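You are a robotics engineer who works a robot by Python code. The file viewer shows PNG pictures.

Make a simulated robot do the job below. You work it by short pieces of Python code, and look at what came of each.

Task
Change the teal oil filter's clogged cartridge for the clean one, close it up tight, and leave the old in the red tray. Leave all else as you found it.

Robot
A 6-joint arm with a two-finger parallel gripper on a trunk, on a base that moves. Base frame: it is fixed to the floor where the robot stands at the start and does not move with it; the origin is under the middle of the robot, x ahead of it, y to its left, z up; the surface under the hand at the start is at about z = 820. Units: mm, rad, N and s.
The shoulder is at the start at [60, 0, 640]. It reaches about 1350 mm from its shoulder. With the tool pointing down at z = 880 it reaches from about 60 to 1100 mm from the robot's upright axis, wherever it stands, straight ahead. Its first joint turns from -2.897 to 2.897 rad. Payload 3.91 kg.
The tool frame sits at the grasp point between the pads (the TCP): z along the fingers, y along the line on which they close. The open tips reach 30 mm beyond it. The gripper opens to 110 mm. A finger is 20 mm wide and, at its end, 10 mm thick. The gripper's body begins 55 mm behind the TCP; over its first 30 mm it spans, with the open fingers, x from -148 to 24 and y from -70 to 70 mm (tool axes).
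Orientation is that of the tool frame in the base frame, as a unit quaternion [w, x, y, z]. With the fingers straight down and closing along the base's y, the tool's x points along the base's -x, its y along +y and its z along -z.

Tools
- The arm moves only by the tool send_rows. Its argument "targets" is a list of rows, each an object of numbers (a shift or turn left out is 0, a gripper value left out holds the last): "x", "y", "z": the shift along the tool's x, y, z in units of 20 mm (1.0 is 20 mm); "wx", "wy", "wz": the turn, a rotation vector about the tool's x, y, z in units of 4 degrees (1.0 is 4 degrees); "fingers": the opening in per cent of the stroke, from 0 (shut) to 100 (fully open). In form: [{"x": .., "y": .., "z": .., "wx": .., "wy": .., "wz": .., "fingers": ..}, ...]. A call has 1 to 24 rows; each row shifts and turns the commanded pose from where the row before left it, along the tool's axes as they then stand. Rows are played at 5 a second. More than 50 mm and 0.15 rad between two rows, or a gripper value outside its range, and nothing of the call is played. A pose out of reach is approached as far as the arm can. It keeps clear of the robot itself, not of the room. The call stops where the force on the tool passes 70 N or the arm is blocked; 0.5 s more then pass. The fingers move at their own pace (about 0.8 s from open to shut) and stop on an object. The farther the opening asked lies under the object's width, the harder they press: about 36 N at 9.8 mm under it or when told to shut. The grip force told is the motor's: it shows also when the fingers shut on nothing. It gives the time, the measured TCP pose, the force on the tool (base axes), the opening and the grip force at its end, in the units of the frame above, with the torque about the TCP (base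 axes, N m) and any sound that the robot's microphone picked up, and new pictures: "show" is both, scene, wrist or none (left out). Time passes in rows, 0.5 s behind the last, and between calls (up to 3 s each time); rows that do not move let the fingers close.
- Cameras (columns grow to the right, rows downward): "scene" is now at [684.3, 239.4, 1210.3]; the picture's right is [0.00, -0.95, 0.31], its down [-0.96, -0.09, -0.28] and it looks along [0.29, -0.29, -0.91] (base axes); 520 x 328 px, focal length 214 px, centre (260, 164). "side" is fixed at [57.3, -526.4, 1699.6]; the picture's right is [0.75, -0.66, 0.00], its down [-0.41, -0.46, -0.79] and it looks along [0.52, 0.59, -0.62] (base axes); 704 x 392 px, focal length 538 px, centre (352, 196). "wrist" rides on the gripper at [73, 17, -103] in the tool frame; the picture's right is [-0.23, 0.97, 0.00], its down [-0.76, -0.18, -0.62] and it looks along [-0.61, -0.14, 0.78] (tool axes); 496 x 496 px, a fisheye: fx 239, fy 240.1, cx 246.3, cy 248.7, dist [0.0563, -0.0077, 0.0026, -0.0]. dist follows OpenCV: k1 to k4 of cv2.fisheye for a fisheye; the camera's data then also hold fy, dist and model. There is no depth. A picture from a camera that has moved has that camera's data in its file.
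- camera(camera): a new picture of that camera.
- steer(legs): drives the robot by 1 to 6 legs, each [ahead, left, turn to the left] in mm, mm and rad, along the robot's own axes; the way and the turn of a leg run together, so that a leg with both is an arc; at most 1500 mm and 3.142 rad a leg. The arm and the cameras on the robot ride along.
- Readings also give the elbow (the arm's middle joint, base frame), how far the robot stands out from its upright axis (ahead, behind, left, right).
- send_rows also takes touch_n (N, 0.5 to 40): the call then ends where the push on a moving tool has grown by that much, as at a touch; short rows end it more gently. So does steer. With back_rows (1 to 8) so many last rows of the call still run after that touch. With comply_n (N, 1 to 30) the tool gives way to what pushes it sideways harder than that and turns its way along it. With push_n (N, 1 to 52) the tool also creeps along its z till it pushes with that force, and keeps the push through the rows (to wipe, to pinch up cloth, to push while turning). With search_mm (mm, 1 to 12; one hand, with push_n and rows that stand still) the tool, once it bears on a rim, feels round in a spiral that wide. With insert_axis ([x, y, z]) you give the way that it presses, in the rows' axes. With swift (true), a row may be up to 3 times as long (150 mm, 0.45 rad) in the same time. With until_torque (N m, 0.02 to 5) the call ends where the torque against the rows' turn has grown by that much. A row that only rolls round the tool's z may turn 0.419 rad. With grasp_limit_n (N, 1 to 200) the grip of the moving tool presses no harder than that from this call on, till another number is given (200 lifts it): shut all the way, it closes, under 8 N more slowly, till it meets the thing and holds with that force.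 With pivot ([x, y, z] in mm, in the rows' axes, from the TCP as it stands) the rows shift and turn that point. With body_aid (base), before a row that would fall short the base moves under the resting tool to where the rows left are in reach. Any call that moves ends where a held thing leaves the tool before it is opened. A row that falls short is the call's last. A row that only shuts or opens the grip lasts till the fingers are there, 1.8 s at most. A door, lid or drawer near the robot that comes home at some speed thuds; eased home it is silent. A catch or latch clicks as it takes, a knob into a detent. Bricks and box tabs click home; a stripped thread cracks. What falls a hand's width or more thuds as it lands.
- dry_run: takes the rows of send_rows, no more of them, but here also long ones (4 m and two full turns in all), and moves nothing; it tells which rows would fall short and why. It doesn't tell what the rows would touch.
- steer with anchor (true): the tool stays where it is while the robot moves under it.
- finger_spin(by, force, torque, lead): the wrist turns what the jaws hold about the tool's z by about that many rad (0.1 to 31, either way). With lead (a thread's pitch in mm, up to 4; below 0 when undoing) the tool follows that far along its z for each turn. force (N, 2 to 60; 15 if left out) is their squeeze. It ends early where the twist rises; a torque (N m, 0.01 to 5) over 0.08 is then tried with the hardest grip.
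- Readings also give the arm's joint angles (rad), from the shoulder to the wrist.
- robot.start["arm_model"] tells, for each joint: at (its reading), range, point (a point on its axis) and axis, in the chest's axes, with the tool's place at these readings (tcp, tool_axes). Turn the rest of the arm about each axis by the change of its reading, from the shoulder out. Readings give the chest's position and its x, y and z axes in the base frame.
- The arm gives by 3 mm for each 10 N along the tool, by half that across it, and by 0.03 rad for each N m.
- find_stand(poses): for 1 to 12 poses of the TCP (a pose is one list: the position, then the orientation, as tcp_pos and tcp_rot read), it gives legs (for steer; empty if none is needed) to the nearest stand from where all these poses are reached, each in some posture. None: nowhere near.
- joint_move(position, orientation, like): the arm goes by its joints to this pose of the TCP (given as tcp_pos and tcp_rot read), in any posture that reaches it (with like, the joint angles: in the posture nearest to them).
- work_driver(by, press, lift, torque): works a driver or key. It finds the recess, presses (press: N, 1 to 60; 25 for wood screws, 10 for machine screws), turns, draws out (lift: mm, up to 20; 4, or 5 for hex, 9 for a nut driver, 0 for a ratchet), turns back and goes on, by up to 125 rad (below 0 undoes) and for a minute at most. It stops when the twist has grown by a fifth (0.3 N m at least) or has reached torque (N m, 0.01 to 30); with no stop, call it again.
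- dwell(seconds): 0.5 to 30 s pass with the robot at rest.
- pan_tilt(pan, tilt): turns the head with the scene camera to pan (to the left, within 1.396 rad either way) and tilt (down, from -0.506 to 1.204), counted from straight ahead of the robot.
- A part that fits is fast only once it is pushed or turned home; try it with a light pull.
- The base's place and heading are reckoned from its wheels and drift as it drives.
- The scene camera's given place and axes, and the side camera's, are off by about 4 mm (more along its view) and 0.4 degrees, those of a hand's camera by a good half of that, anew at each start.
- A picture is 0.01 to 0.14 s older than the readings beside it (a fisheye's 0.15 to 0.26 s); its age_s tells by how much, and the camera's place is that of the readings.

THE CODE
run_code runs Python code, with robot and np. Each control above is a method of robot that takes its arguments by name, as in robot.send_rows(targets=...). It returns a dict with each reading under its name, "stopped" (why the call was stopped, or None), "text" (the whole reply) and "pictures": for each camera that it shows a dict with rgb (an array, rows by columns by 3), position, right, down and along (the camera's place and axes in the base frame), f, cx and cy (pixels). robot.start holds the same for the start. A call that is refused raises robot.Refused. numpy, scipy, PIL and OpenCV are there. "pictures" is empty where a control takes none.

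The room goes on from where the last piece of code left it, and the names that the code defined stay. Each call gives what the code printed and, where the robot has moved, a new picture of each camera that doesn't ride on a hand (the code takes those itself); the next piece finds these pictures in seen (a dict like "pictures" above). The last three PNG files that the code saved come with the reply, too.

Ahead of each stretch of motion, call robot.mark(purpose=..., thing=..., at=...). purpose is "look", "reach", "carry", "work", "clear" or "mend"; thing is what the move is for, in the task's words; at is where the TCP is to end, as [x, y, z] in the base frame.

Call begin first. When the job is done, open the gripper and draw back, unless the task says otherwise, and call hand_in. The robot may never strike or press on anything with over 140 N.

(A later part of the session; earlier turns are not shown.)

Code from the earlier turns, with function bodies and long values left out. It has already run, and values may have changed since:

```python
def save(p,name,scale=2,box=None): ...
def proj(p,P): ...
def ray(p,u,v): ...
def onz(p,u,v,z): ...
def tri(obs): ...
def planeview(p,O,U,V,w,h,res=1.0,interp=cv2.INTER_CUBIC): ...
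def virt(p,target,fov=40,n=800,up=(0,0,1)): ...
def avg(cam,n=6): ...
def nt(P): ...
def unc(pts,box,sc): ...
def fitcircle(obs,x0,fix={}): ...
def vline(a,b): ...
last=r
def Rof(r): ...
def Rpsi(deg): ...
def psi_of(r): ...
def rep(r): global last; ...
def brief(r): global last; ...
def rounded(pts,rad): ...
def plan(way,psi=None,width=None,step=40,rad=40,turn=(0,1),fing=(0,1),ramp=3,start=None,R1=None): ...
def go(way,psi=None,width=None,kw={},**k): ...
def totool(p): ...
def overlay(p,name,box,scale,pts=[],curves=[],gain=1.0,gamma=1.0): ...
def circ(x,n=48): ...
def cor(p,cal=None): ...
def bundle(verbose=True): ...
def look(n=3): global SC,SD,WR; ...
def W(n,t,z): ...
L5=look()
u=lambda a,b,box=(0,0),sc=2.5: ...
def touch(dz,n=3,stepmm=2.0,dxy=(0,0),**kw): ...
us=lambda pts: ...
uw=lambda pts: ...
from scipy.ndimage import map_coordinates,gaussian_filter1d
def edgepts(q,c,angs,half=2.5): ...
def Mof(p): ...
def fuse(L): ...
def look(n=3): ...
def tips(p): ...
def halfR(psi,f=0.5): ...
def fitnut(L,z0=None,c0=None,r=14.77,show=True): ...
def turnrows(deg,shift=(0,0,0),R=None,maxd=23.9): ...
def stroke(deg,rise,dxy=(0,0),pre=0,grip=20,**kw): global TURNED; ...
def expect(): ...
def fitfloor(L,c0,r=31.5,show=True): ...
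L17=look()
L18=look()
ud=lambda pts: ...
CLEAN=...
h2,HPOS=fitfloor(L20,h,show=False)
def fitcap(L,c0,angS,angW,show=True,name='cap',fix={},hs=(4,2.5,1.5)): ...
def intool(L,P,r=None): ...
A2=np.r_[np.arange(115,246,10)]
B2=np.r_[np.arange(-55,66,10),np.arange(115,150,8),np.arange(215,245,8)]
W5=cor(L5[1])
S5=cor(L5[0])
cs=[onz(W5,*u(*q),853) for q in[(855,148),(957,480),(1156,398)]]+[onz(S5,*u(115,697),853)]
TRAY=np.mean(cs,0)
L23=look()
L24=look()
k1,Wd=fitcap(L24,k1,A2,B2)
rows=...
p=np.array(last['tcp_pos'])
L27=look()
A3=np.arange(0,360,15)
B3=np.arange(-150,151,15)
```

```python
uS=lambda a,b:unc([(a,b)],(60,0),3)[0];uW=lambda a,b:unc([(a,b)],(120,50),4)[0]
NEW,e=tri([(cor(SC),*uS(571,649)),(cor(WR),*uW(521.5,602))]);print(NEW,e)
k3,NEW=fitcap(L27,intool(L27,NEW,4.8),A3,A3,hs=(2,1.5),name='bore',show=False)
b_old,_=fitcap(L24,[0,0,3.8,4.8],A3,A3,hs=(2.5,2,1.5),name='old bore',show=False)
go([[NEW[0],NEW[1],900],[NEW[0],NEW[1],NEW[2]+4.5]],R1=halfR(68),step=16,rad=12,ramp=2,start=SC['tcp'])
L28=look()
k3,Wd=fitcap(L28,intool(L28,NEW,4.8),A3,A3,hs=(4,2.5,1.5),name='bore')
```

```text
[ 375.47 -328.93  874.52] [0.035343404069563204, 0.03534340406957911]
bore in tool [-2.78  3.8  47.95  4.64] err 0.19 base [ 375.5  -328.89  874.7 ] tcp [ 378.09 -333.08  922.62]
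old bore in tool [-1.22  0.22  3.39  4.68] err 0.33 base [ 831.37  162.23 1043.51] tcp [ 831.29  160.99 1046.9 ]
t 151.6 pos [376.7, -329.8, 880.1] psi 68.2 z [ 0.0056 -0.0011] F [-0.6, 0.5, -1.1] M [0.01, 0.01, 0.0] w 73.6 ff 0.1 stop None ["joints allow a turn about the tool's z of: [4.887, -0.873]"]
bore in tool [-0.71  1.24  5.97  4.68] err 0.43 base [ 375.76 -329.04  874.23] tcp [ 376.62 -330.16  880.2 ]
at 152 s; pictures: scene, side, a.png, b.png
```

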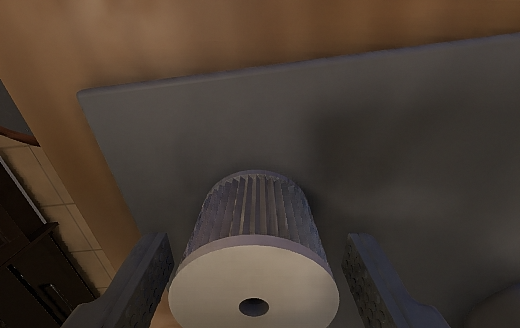

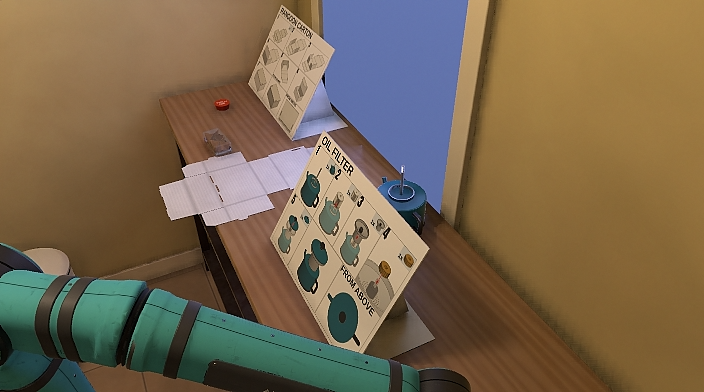

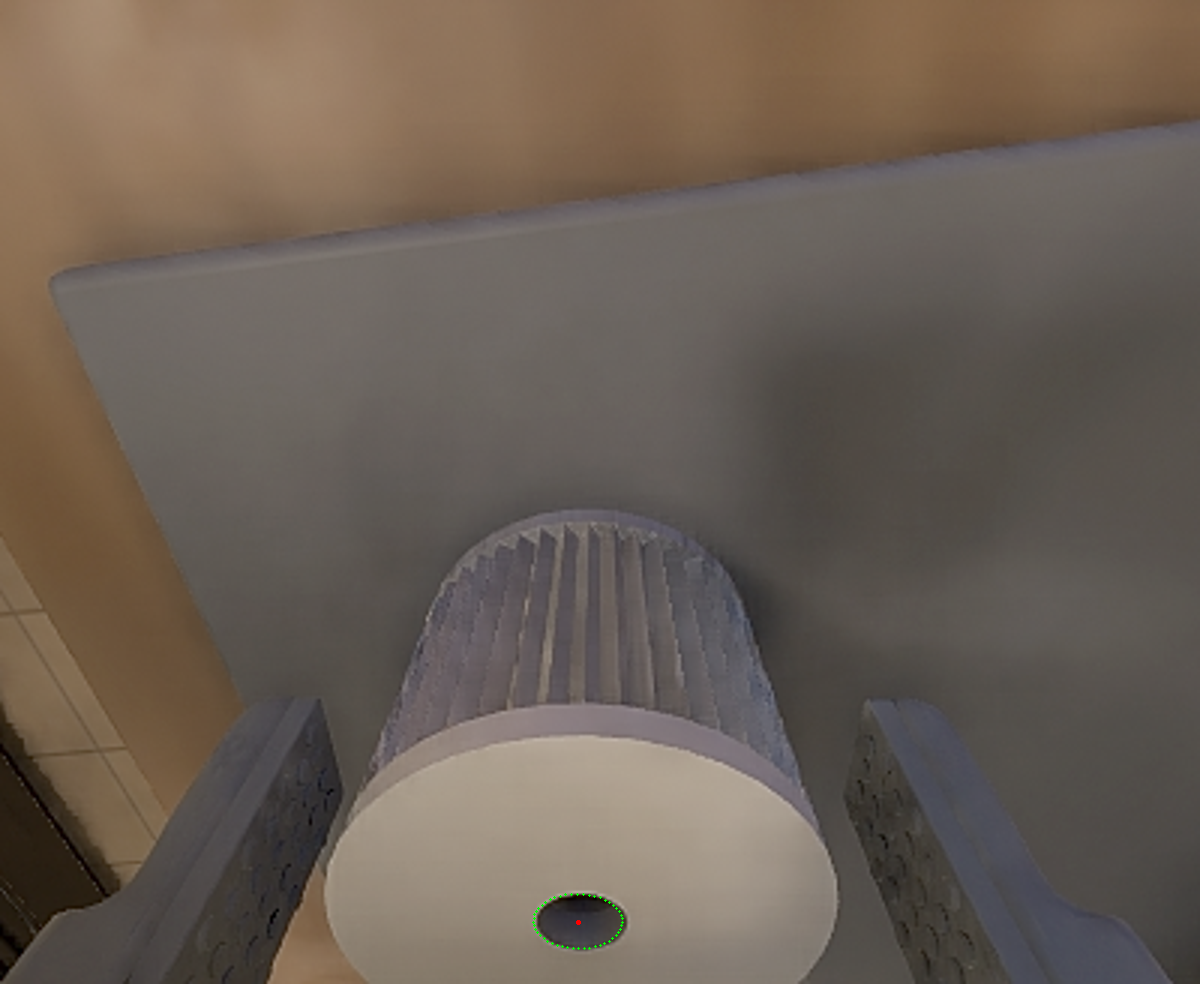

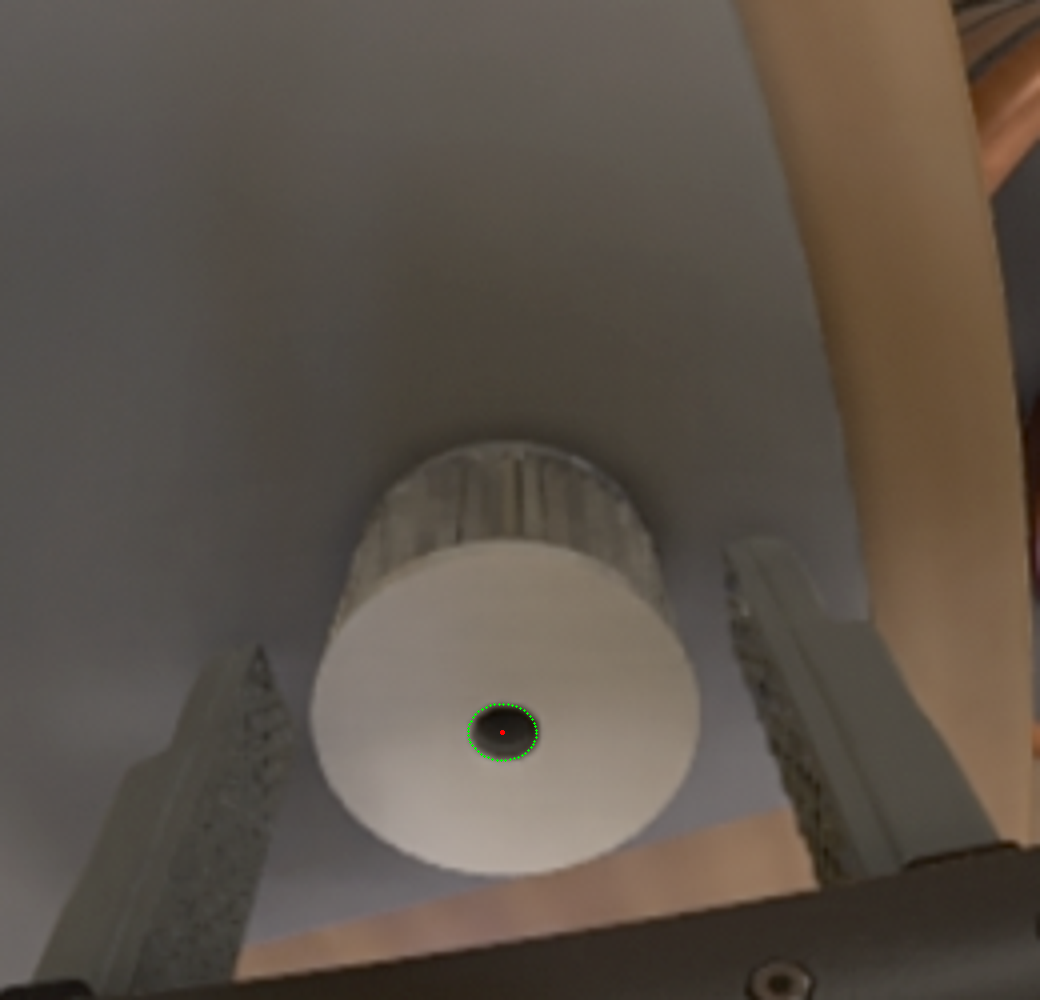

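```python
brief(robot.send_rows(targets=[dict(fingers=0)],grasp_limit_n=18))
robot.mark(purpose="carry",thing="clean cartridge",at=[830.3,160.8,950])
p=np.array(last['tcp_pos'])
go([[p[0],p[1],1010],W(715,-160,1065),W(745,150,1072),[830.3,160.7,1072],[830.3,160.7,1045]],psi=76,step=49,rad=[60,90,80,25])
L29=look()
k3,Wd=fitcap(L29,[-0.7,0.2,6,4.7],A3,A3,hs=(4,2.5,1.5),name='bore',show=False)
def ridgepts(q,c,angs,half=3):
    out=[];img=q['rgb'].astype(float)[...,0]
    for a in np.radians(angs):
        P=np.array([c[0]+c[3]*np.cos(a),c[1]+c[3]*np.sin(a),c[2]]);tn=np.array([-np.sin(a),np.cos(a),0])
        uv=proj(q,P)[0];tv=proj(q,P+0.1*tn)[0]-uv;tv/=np.linalg.norm(tv);nv=np.array([-tv[1],tv[0]])
        ss=np.arange(-half-2,half+2.01,0.1)
        prof=np.mean([map_coordinates(img,[uv[1]+ss*nv[1]+o*tv[1],uv[0]+ss*nv[0]+o*tv[0]],order=1) for o in(-1,0,1)],0)
        g=gaussian_filter1d(prof,9);i=np.argmax(g*(np.abs(ss)<=half))
        if abs(ss[i])<half-0.15: out.append(tuple(uv+ss[i]*nv))
    return out
def fitcollar(L,show=False):
    a,b=totool(cor(L[0])),totool(cor(L[1]));c=intool(L,[830.4,161.4,908.2],30)
    for h_ in(5,3,2):
        c,e=fitcircle([(a,ridgepts(a,c,np.arange(70,291,6),h_)),(b,ridgepts(b,c,np.arange(-95,116,6),h_))],c)
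    Wd=L[0]['tcp']+L[0]['R'].apply(c[:3]);print('collar in tool',c,'err %.2f'%e,'base',Wd)
    if show:
        overlay(a,'a.png',(60,0,460,328),3,[c[:3]],[circ(c)],gamma=0.7);overlay(b,'b.png',(120,50,380,300),4,[c[:3]],[circ(c)],gamma=0.7)
    return c,Wd
fitcollar(L24);cc,COLW=fitcollar(L29,True)
print('bore bottom',SC['tcp']+SC['R'].apply(k3[:3]+[0,0,42.5]))
overlay(cor(SD),'c.png',(340,80,470,240),7,gamma=0.7)
```

```text
t 152.9 pos [376.8, -329.8, 879.6] psi 68.2 z [0.0022 0.0039] F [0.9, 0.7, 0.8] M [-0.03, -0.02, -0.02] w 54.0 ff 17.6 stop None ['mean force: [0.29, -0.15, 0.08]', "joints allow a turn about the tool's z of: [4.887, -0.873]"]
t 158.4 pos [831.2, 160.9, 1041.6] psi 75.6 z [-0.0032 -0.0025] F [-0.2, 0.6, 0.1] M [-0.03, -0.03, -0.01] w 54.0 ff 17.5 stop None ["joints allow a turn about the tool's z of: [4.014, -1.745]"]
bore in tool [-0.94  0.18  5.08  4.65] err 0.33 base [ 831.02  161.33 1037.01] tcp [ 830.98  160.39 1042.09]
collar in tool [ -0.47   0.35 137.83  30.  ] err 0.55 base [830.87 161.88 909.07]
collar in tool [ -1.5    0.3  134.6   30.19] err 0.51 base [830.75 161.56 907.49]
bore bottom [830.92 161.22 994.51]
at 158 s; pictures: scene, side, a.png, b.png, c.png
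```

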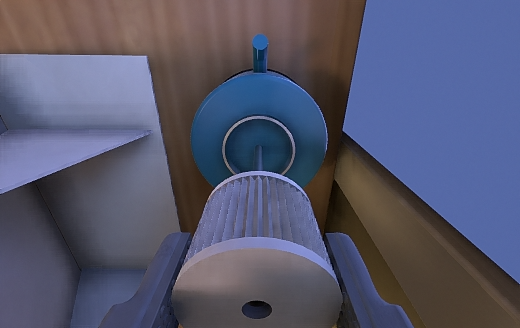

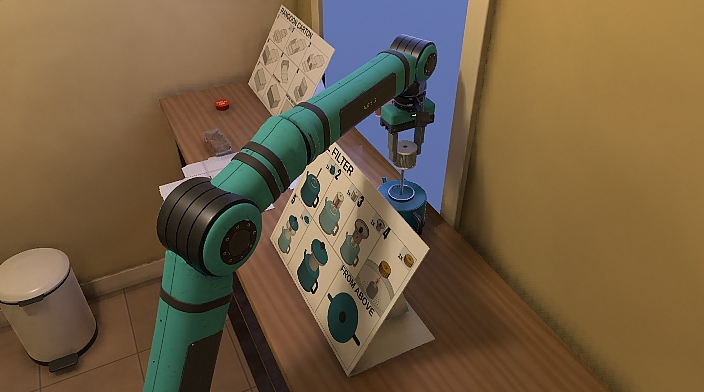

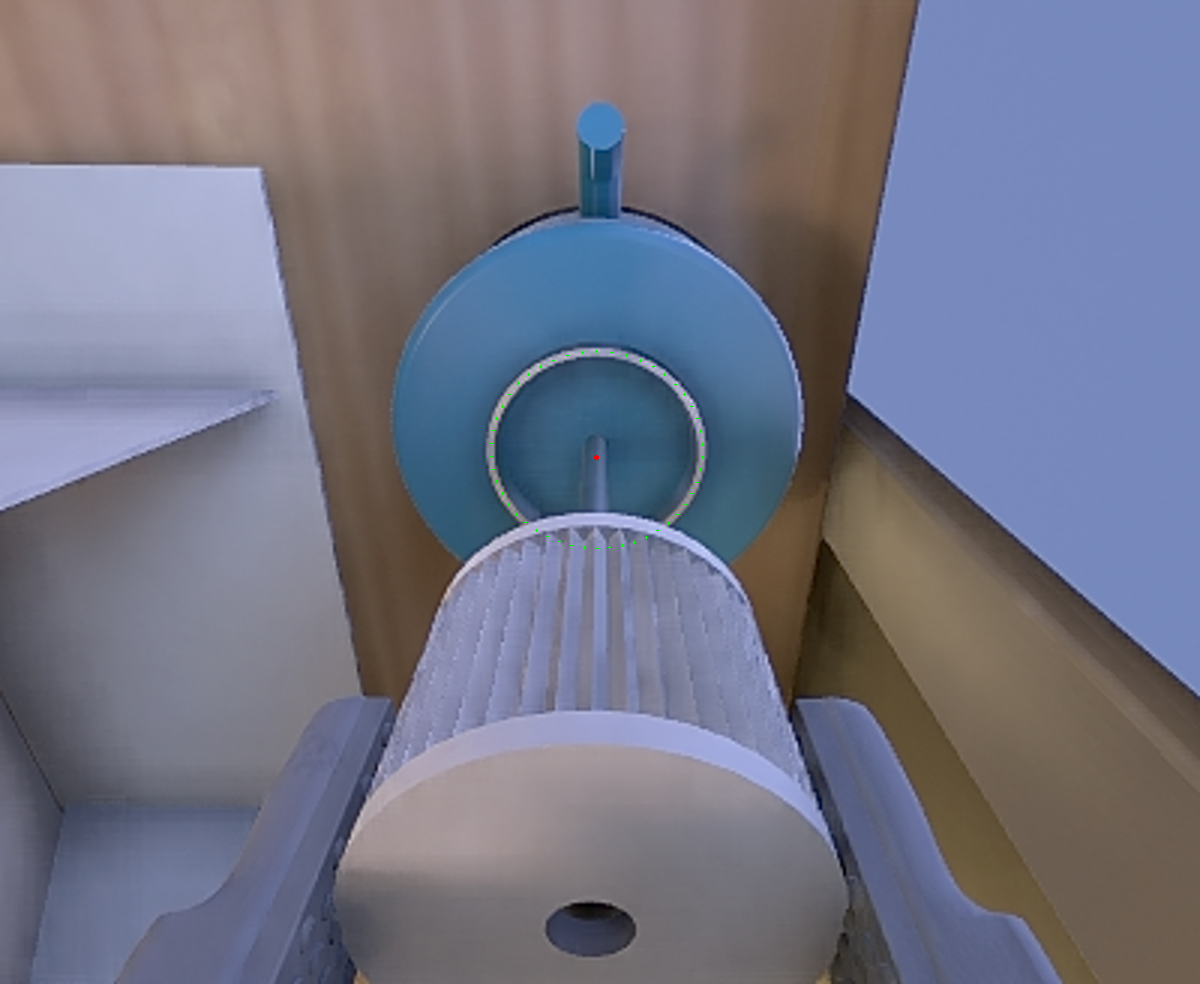

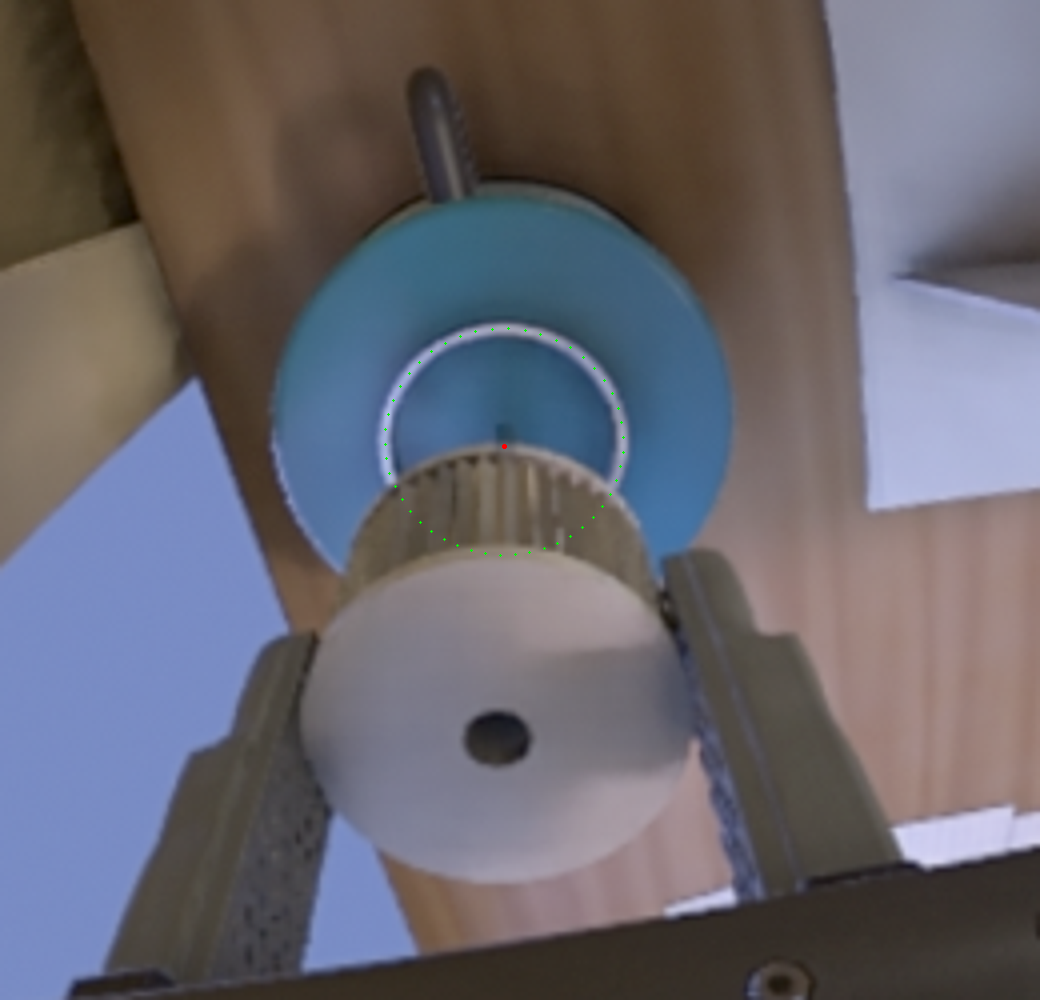

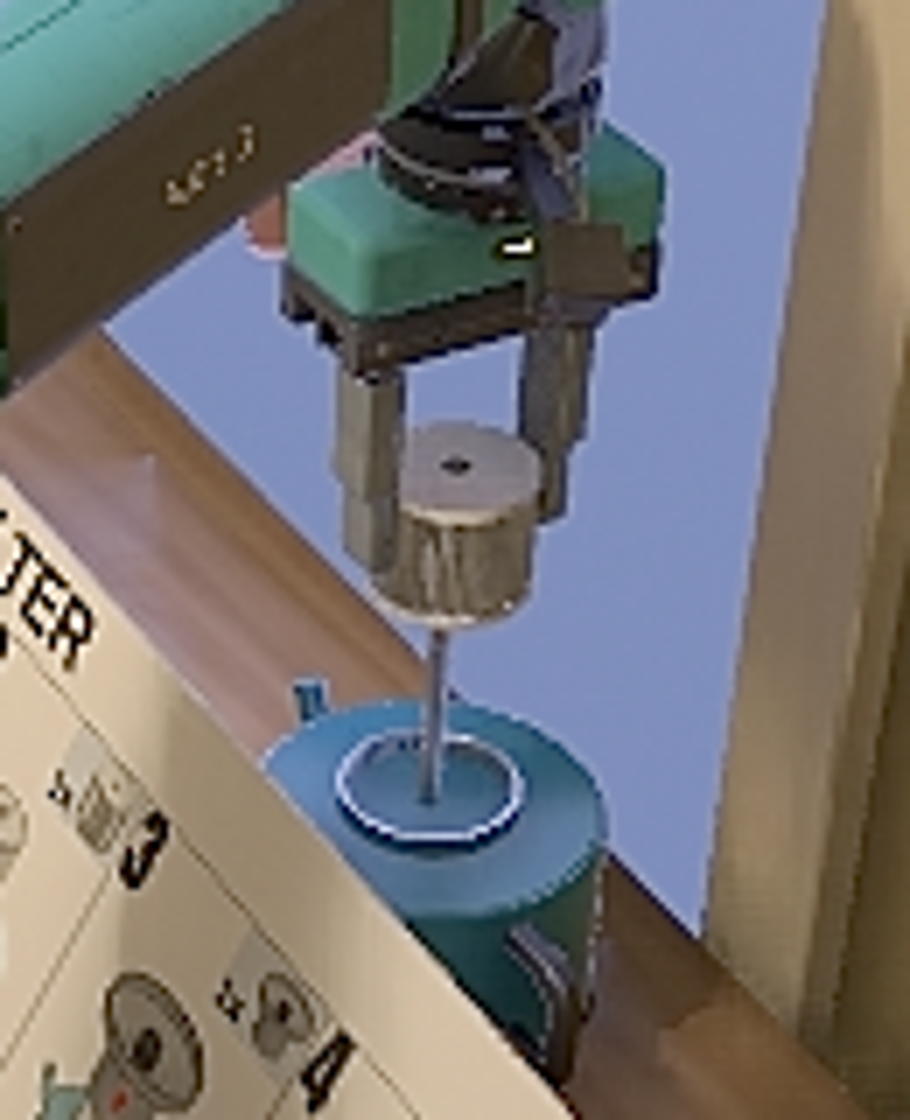

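```python
def sink(steps,dxy=(0,0),n=5,nxy=2,**kw):
    rows=[]
    for i,sz in enumerate(steps):
        v=np.array([dxy[0]/nxy,dxy[1]/nxy,-sz]) if i<nxy else np.array([0,0,-sz]);d=Rof(last).inv().apply(v)/20
        rows.append(dict(x=float(d[0]),y=float(d[1]),z=float(d[2])))
    return brief(robot.send_rows(targets=rows,touch_n=n,**kw))
r=sink([3]*6+[5]*13+[3.2]*5,(-0.4,0.2),5)
L30=look()
k4,Wd=fitcap(L30,[-0.9,0.2,5.1,27.2],A2,B2)
overlay(cor(SD),'c.png',(340,80,470,240),7,gamma=0.7)
```

```text
t 163.9 pos [830.9, 160.0, 949.9] psi 75.6 z [-0.0032 -0.0025] F [-0.3, -0.5, 2.0] M [0.06, -0.06, 0.02] w 54.0 ff 17.9 stop stopped in row 24: the force on the tool changed by as much as was asked; the commanded pose now lies on the row's line, as far along as the tool got ["joints allow a turn about the tool's z of: [4.014, -1.745]", "stopped in row 24: the force on the tool changed by as much as was asked; the commanded pose now lies on the row's line, as far along as the tool got"]
cap in tool [ 0.05  0.48  4.96 27.39] err 0.71 base [830.49 159.67 945.11] tcp [830.97 159.6  950.06]
at 164 s; pictures: scene, side, a.png, b.png, c.png
```

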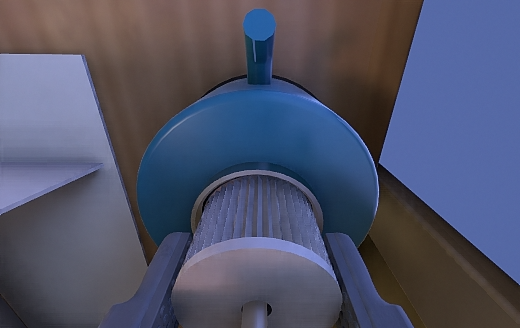

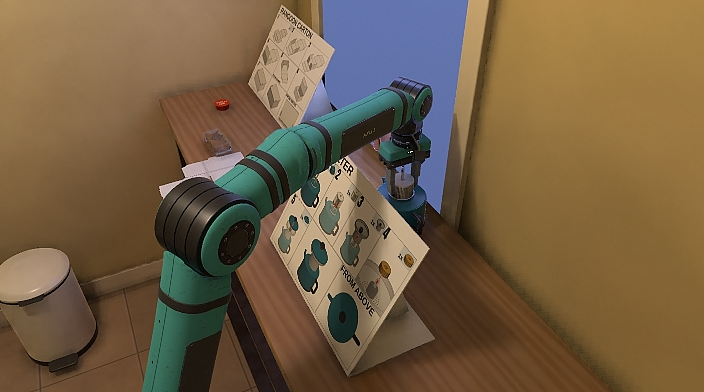

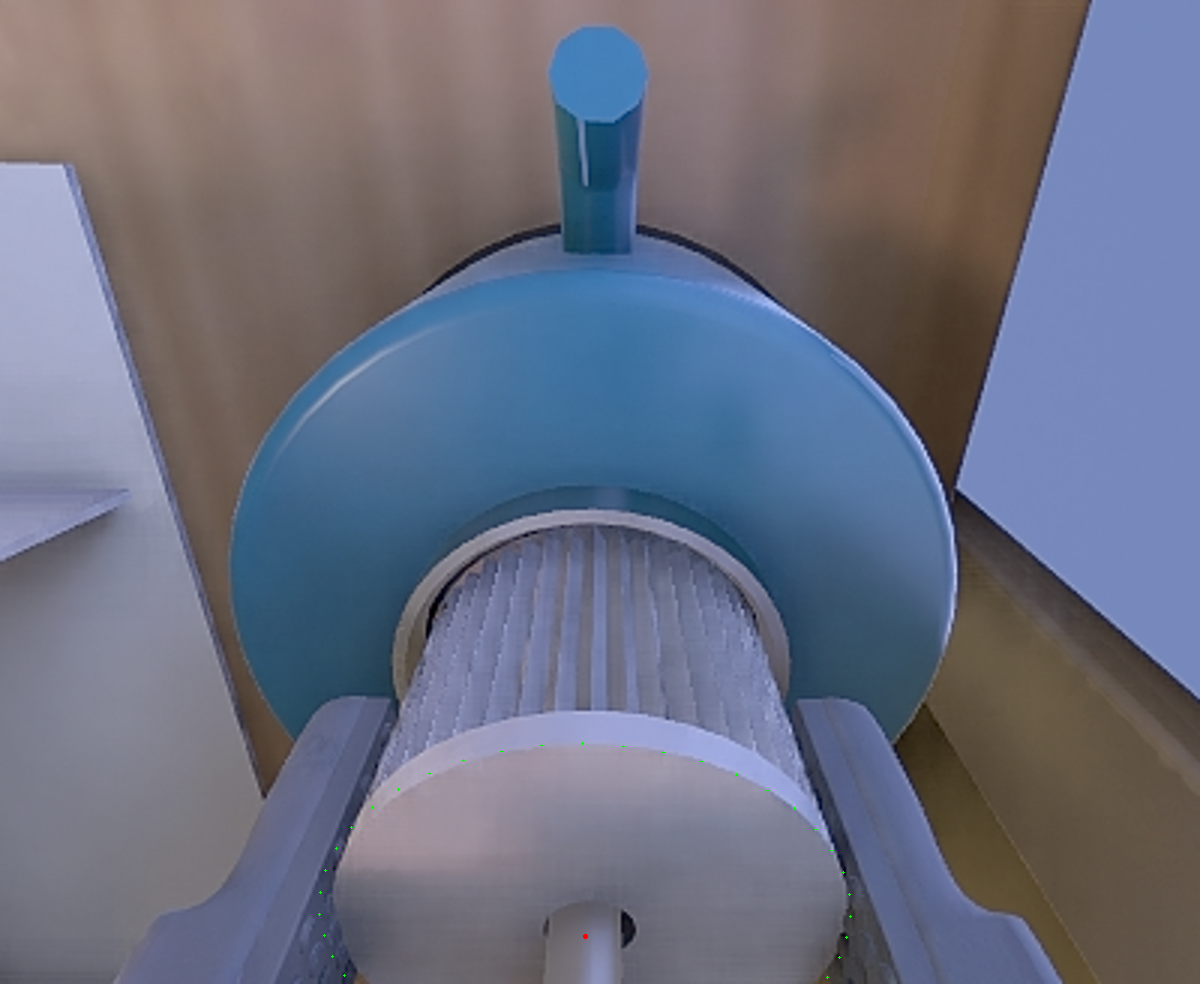

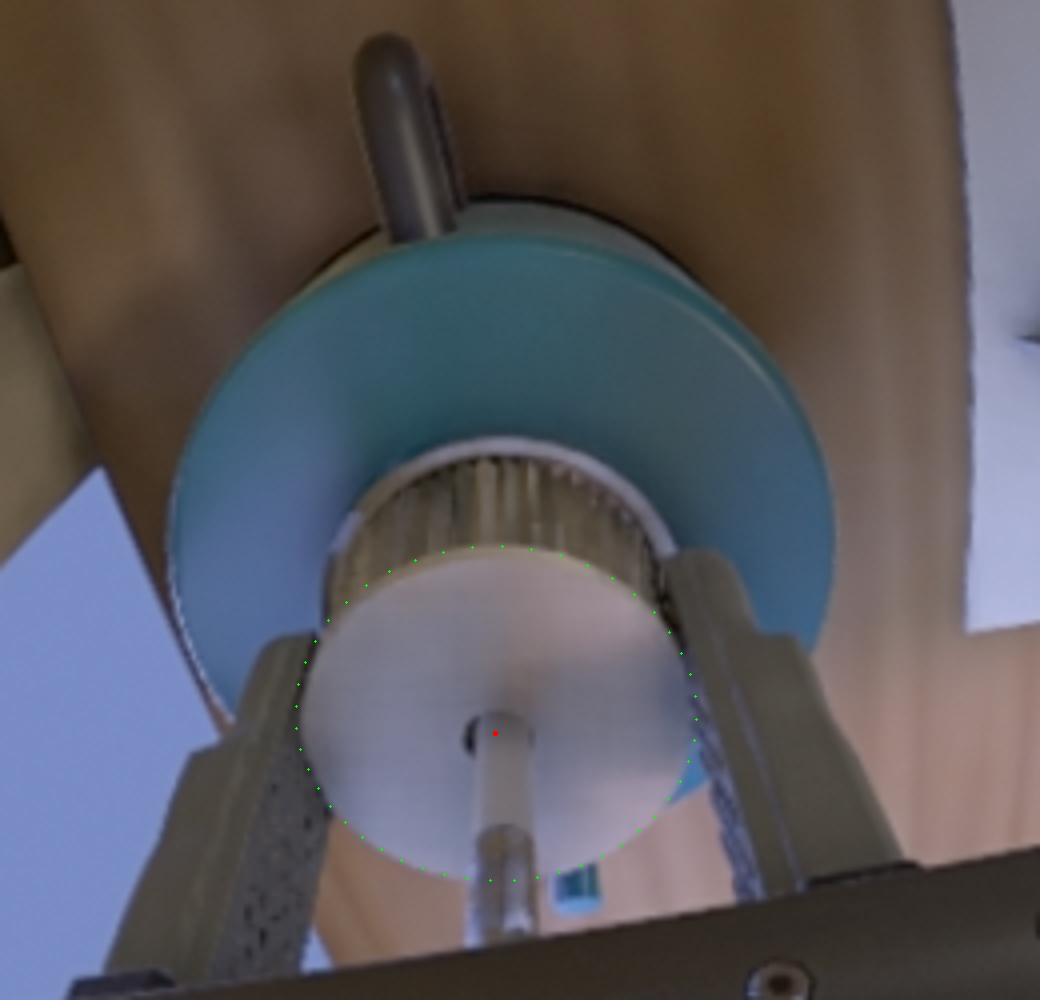

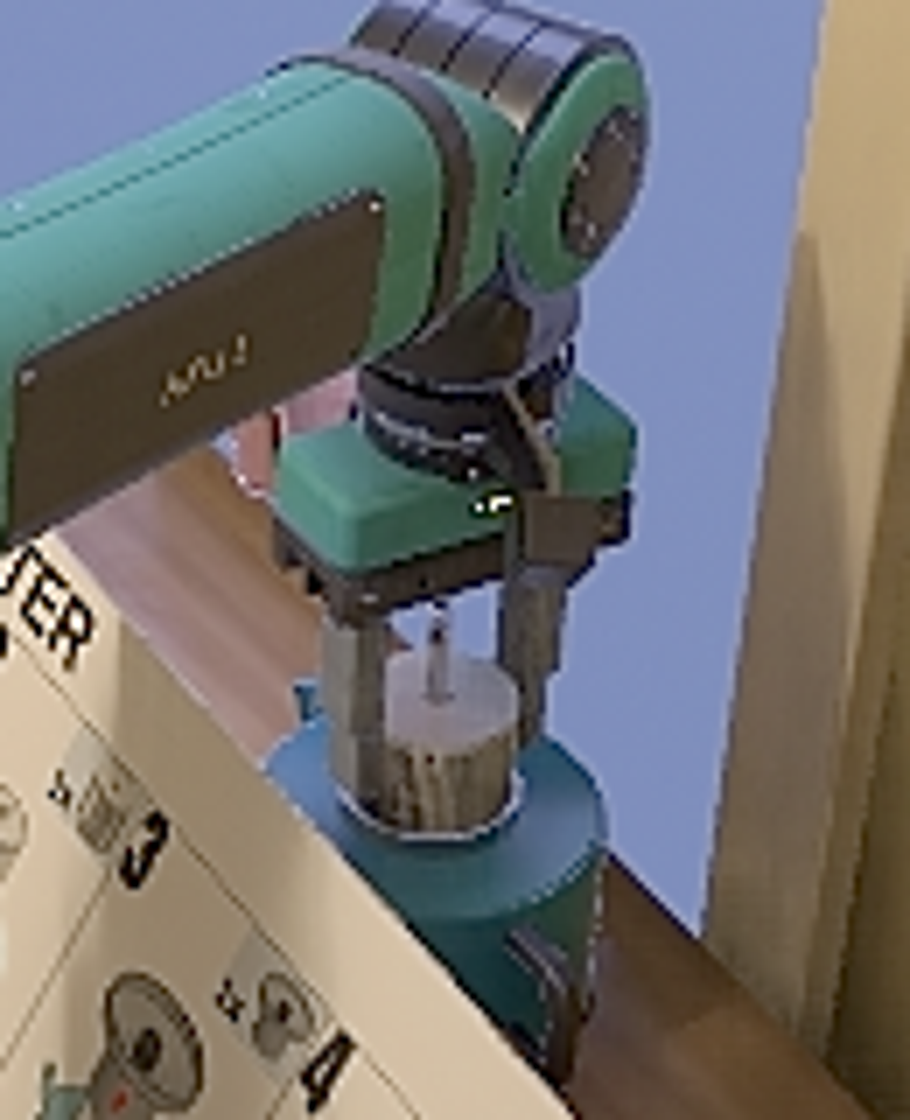

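```python
robot.mark(purpose="clear",thing="clean cartridge",at=[830.9,160,1050])
brief(robot.send_rows(targets=[dict(fingers=72/1.1)]))
L31=look();k4,Wd=fitcap(L31,k4,A2,B2,show=False)
robot.mark(purpose="reach",thing="oil filter's housing",at=[511.5,-472.4,912])
p=np.array(last['tcp_pos'])
rows=plan([[p[0],p[1],1072],W(735,120,1068),W(705,-110,1055),[511.5,-472.4,1015],[511.5,-472.4,945]],psi=66,width=39,fing=(0.3,1),turn=(0.4,0.9),step=49,rad=[40,80,100,50])
print(len(rows));assert len(rows)<=24
brief(robot.send_rows(targets=rows))
L32=look()
h3,HP=fitfloor(L32,intool(L32,HPOS,12.6))
```

```text
t 164.6 pos [830.4, 159.1, 949.1] psi 75.6 z [-0.0032 -0.0025] F [0.2, 0.3, -0.7] M [-0.01, -0.02, 0.03] w 72.1 ff 0.1 stop None ['mean force: [0.23, -0.14, 0.72]', "joints allow a turn about the tool's z of: [4.014, -1.745]"]
cap in tool [ 0.12  0.4   4.35 27.38] err 1.09 base [830.18 160.12 944.94] tcp [830.61 160.15 949.29]
20
t 169.8 pos [515.2, -473.8, 945.6] psi 66.4 z [ 0.0028 -0.0006] F [-0.1, -0.5, -0.3] M [-0.02, 0.01, -0.01] w 39.1 ff 0.0 stop None ["joints allow a turn about the tool's z of: [4.887, -1.047]"]
hub foot in tool [-1.14  4.38 67.04 12.47] err 0.14 base [ 511.41 -470.87  878.71] tcp [ 514.76 -473.6   945.76]
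at 170 s; pictures: scene, side, a.png, b.png
```

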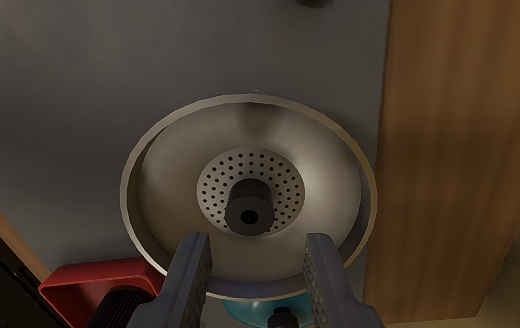

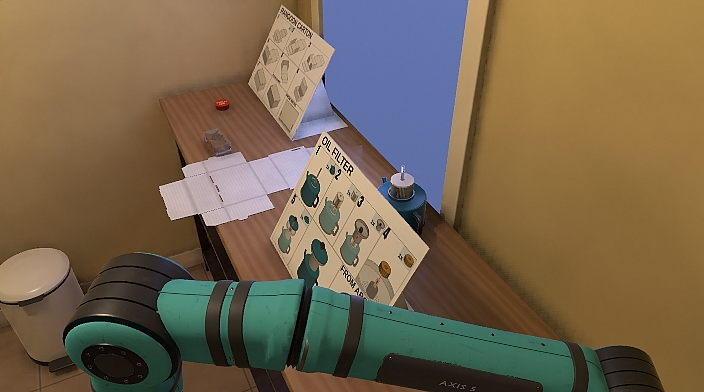

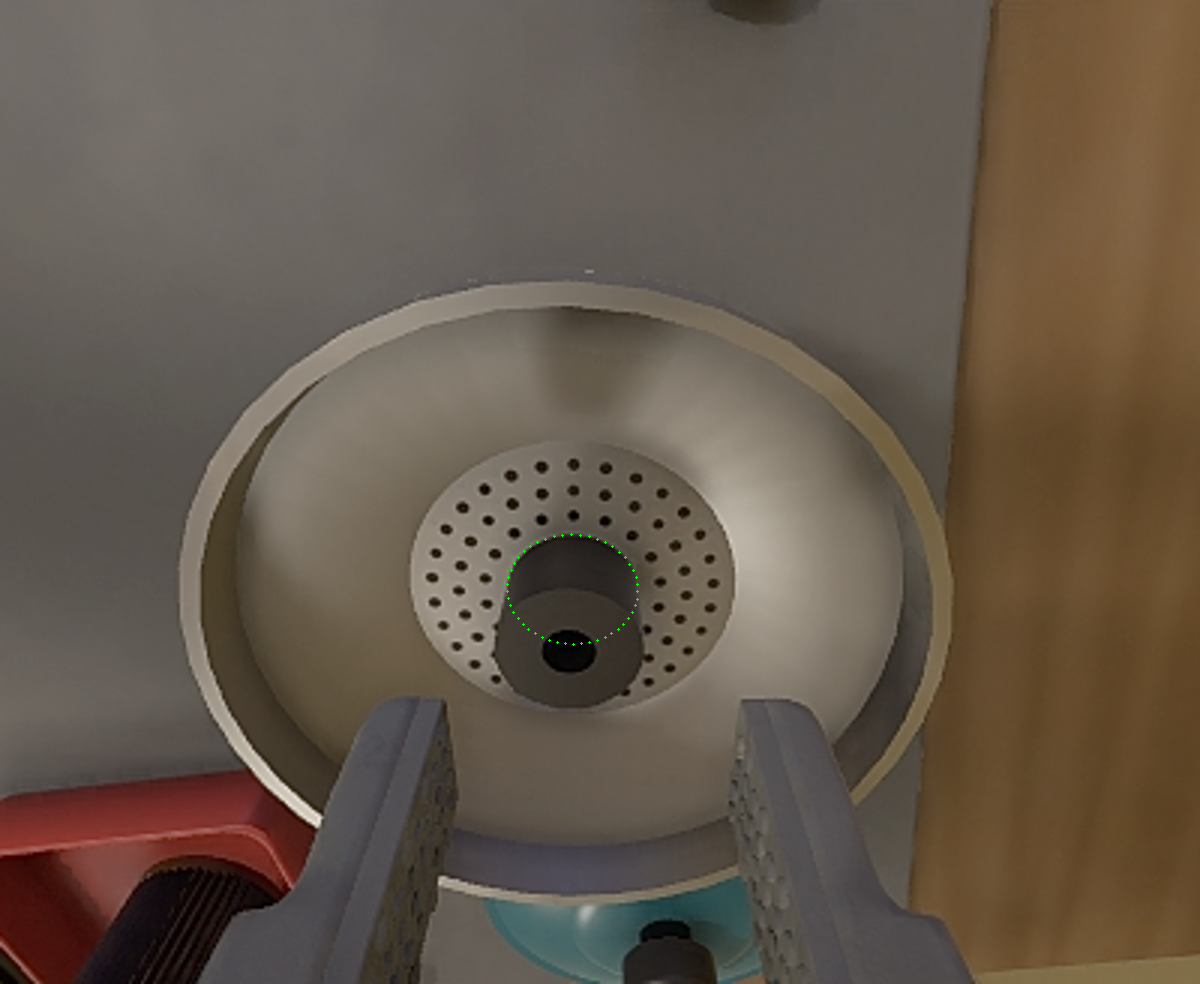

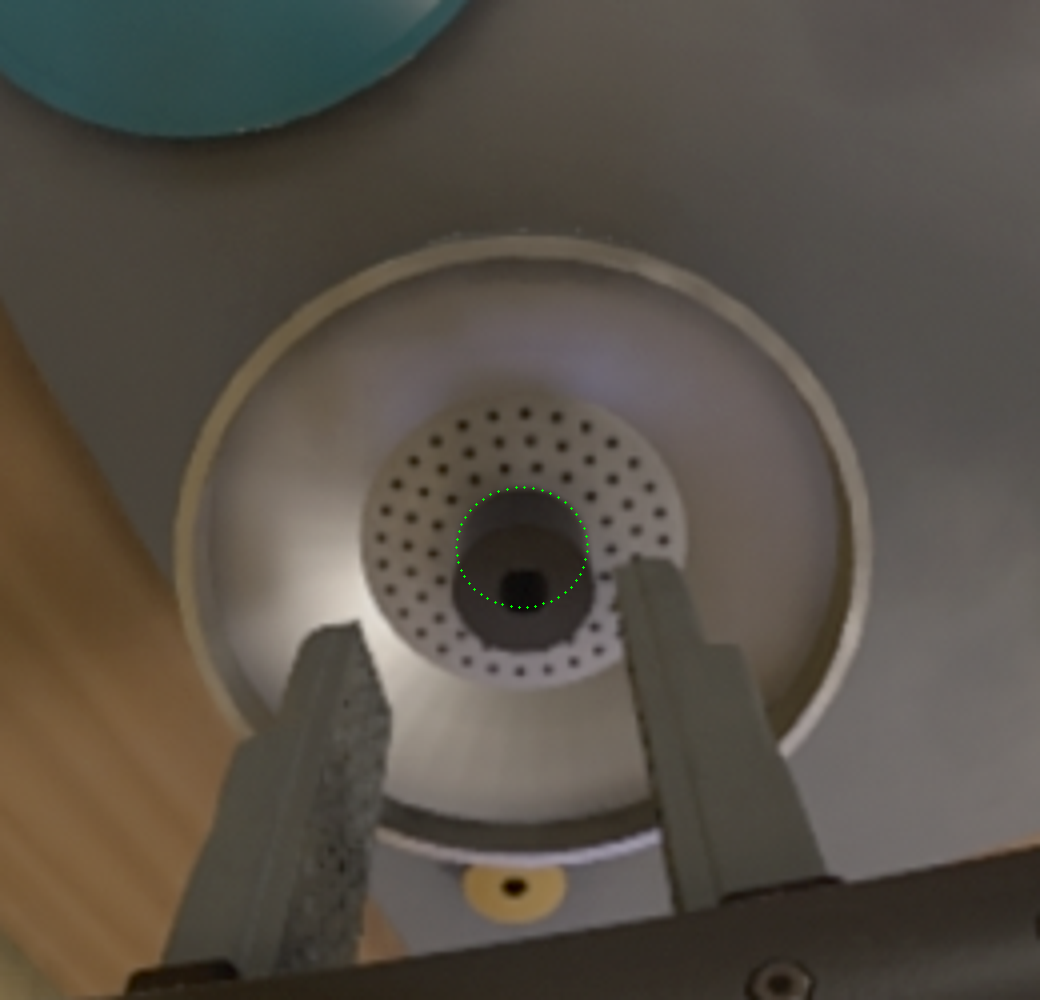

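```python
go([[HP[0],HP[1]-0.3,930],[HP[0],HP[1]-0.3,913]],step=12,rad=8,ramp=2,start=SC['tcp'])
L33=look()
h3,Wd=fitfloor(L33,intool(L33,HP,12.6))
```

```text
t 171.1 pos [512.1, -469.4, 913.7] psi 66.4 z [ 0.0028 -0.0006] F [-0.8, 0.0, 0.4] M [0.02, 0.03, 0.04] w 39.1 ff 0.1 stop None ["joints allow a turn about the tool's z of: [4.887, -1.047]"]
hub foot in tool [ 1.59  0.32 37.38 12.08] err 0.60 base [ 511.28 -471.29  875.88] tcp [ 512.07 -469.93  913.26]
at 171 s; pictures: scene, side, a.png, b.png
```

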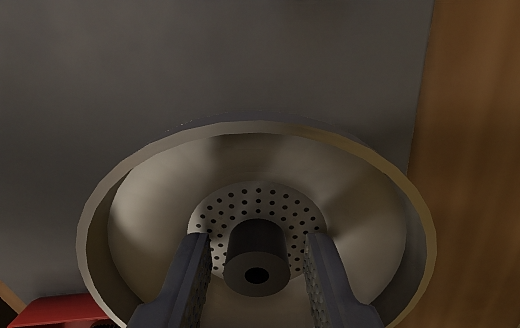

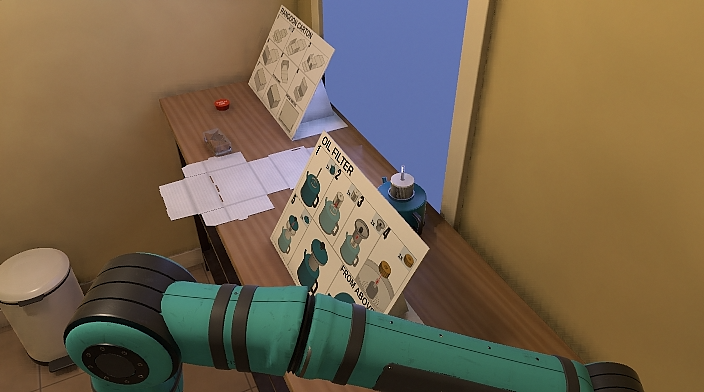

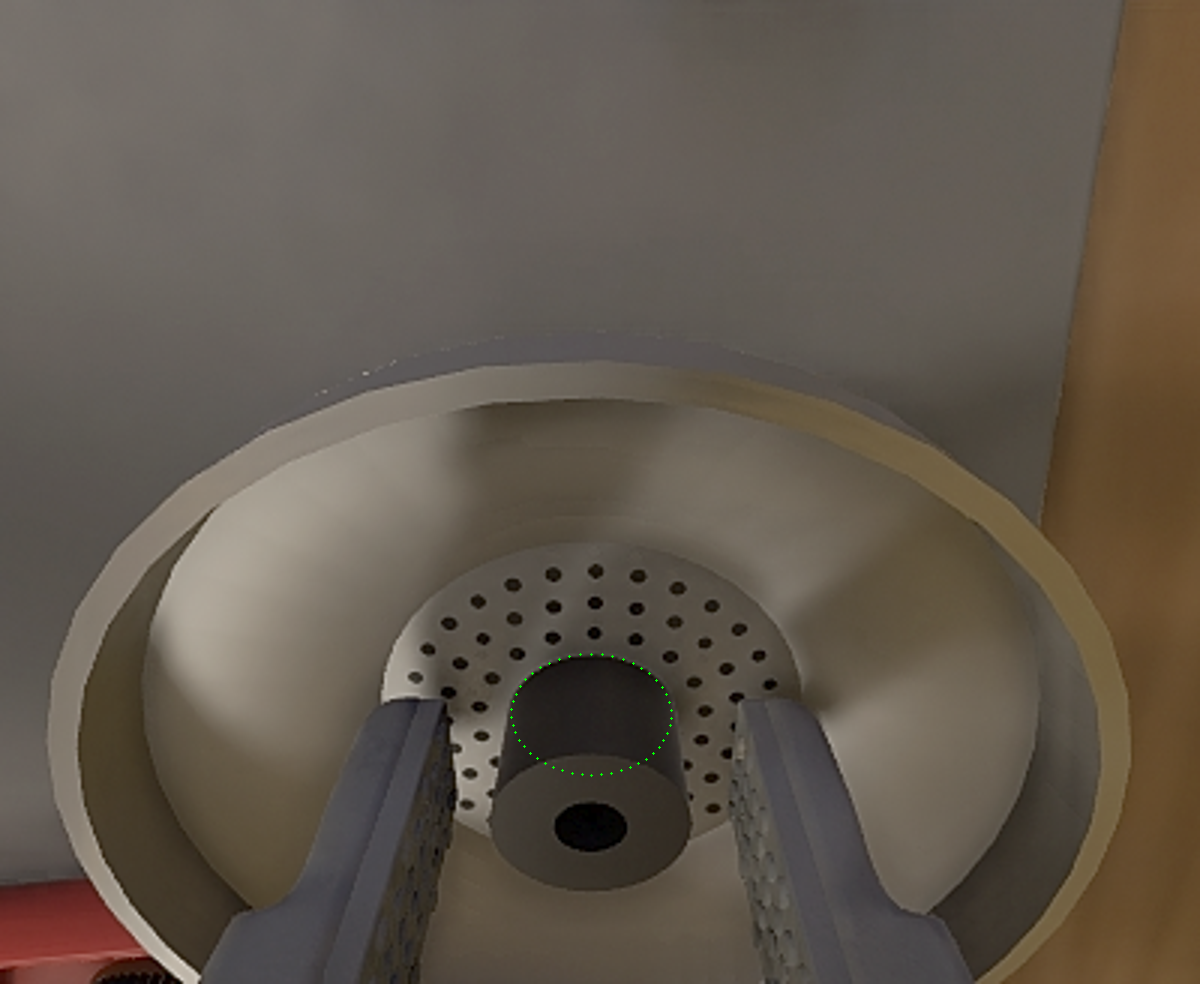

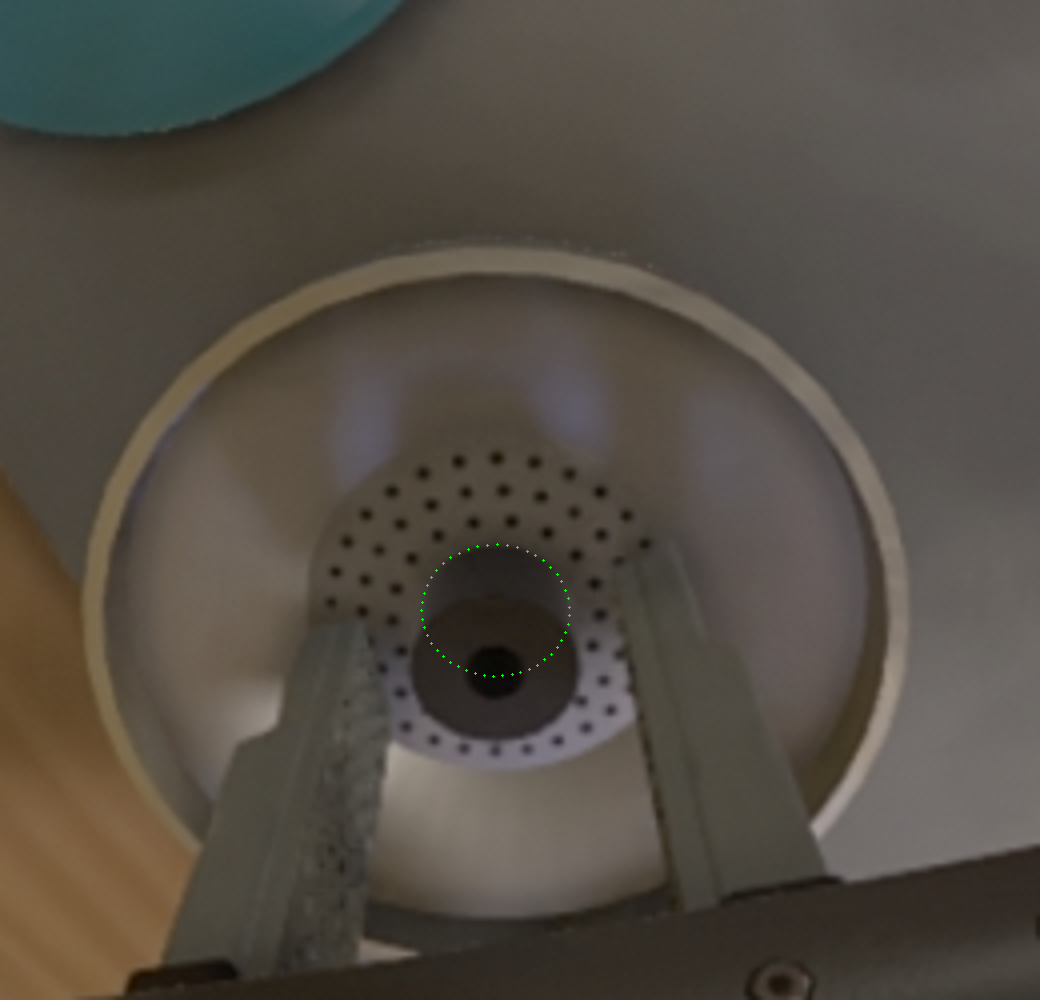

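```python
brief(robot.send_rows(targets=[dict(fingers=0)],grasp_limit_n=32))
robot.mark(purpose="carry",thing="oil filter's housing",at=[831.0,162.6,986])
p=np.array(last['tcp_pos'])
rows=plan([[p[0],p[1],1040],W(712,-110,1092),W(740,150,1102),[831.0,162.6,1103],[831.0,162.6,1042]],psi=76,turn=(0.1,0.6),step=47,rad=[60,100,80,20],ramp=4)
print(len(rows));assert len(rows)<=24
brief(robot.send_rows(targets=rows))
L34=look()
bo,_=fitcap(L17,[-0.7,0.1,16.5,4.7],A3,A3,hs=(3,2,1.5),name='hub bore (with rod)',show=False)
bo,_=fitcap(L18,[-0.7,0.1,16.5,4.7],A3,A3,hs=(3,2,1.5),name='hub bore before',show=False)
bn,BW=fitcap(L34,[1.5,0.2,18,4.7],A3,A3,hs=(3,2,1.5),name='hub bore now',show=False)
h3,Wd=fitfloor(L34,h3)
overlay(cor(SD),'c.png',(340,80,470,240),7,gamma=0.7)
```

```text
t 172.0 pos [512.6, -470.6, 913.4] psi 66.4 z [ 0.0028 -0.0006] F [0.6, -0.8, 0.3] M [-0.03, -0.02, -0.02] w 25.6 ff 31.6 stop None ['mean force: [-0.21, 0.05, -0.18]', "joints allow a turn about the tool's z of: [4.887, -1.047]"]
22
t 177.5 pos [832.3, 162.6, 1041.2] psi 75.7 z [-0.0012  0.0016] F [0.0, -0.3, -1.6] M [0.0, -0.02, 0.0] w 25.6 ff 32.1 stop None ["joints allow a turn about the tool's z of: [4.014, -1.745]"]
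hub bore (with rod) in tool [-1.2   0.28 16.27  4.35] err 0.65 base [831.13 161.65 968.21] tcp [831.08 160.47 984.49]
hub bore before in tool [-0.85  0.13 17.67  4.49] err 0.29 base [ 830.43  161.65 1075.9 ] tcp [ 830.35  160.85 1093.57]
hub bore now in tool [ 1.28  0.16 17.77  4.48] err 0.30 base [ 831.33  162.12 1023.8 ] tcp [ 831.82  163.31 1041.57]
hub foot in tool [ 1.58 -0.03 35.94 12.31] err 0.51 base [ 831.42  161.81 1005.63] tcp [ 831.82  163.31 1041.57]
at 178 s; pictures: scene, side, a.png, b.png, c.png
```

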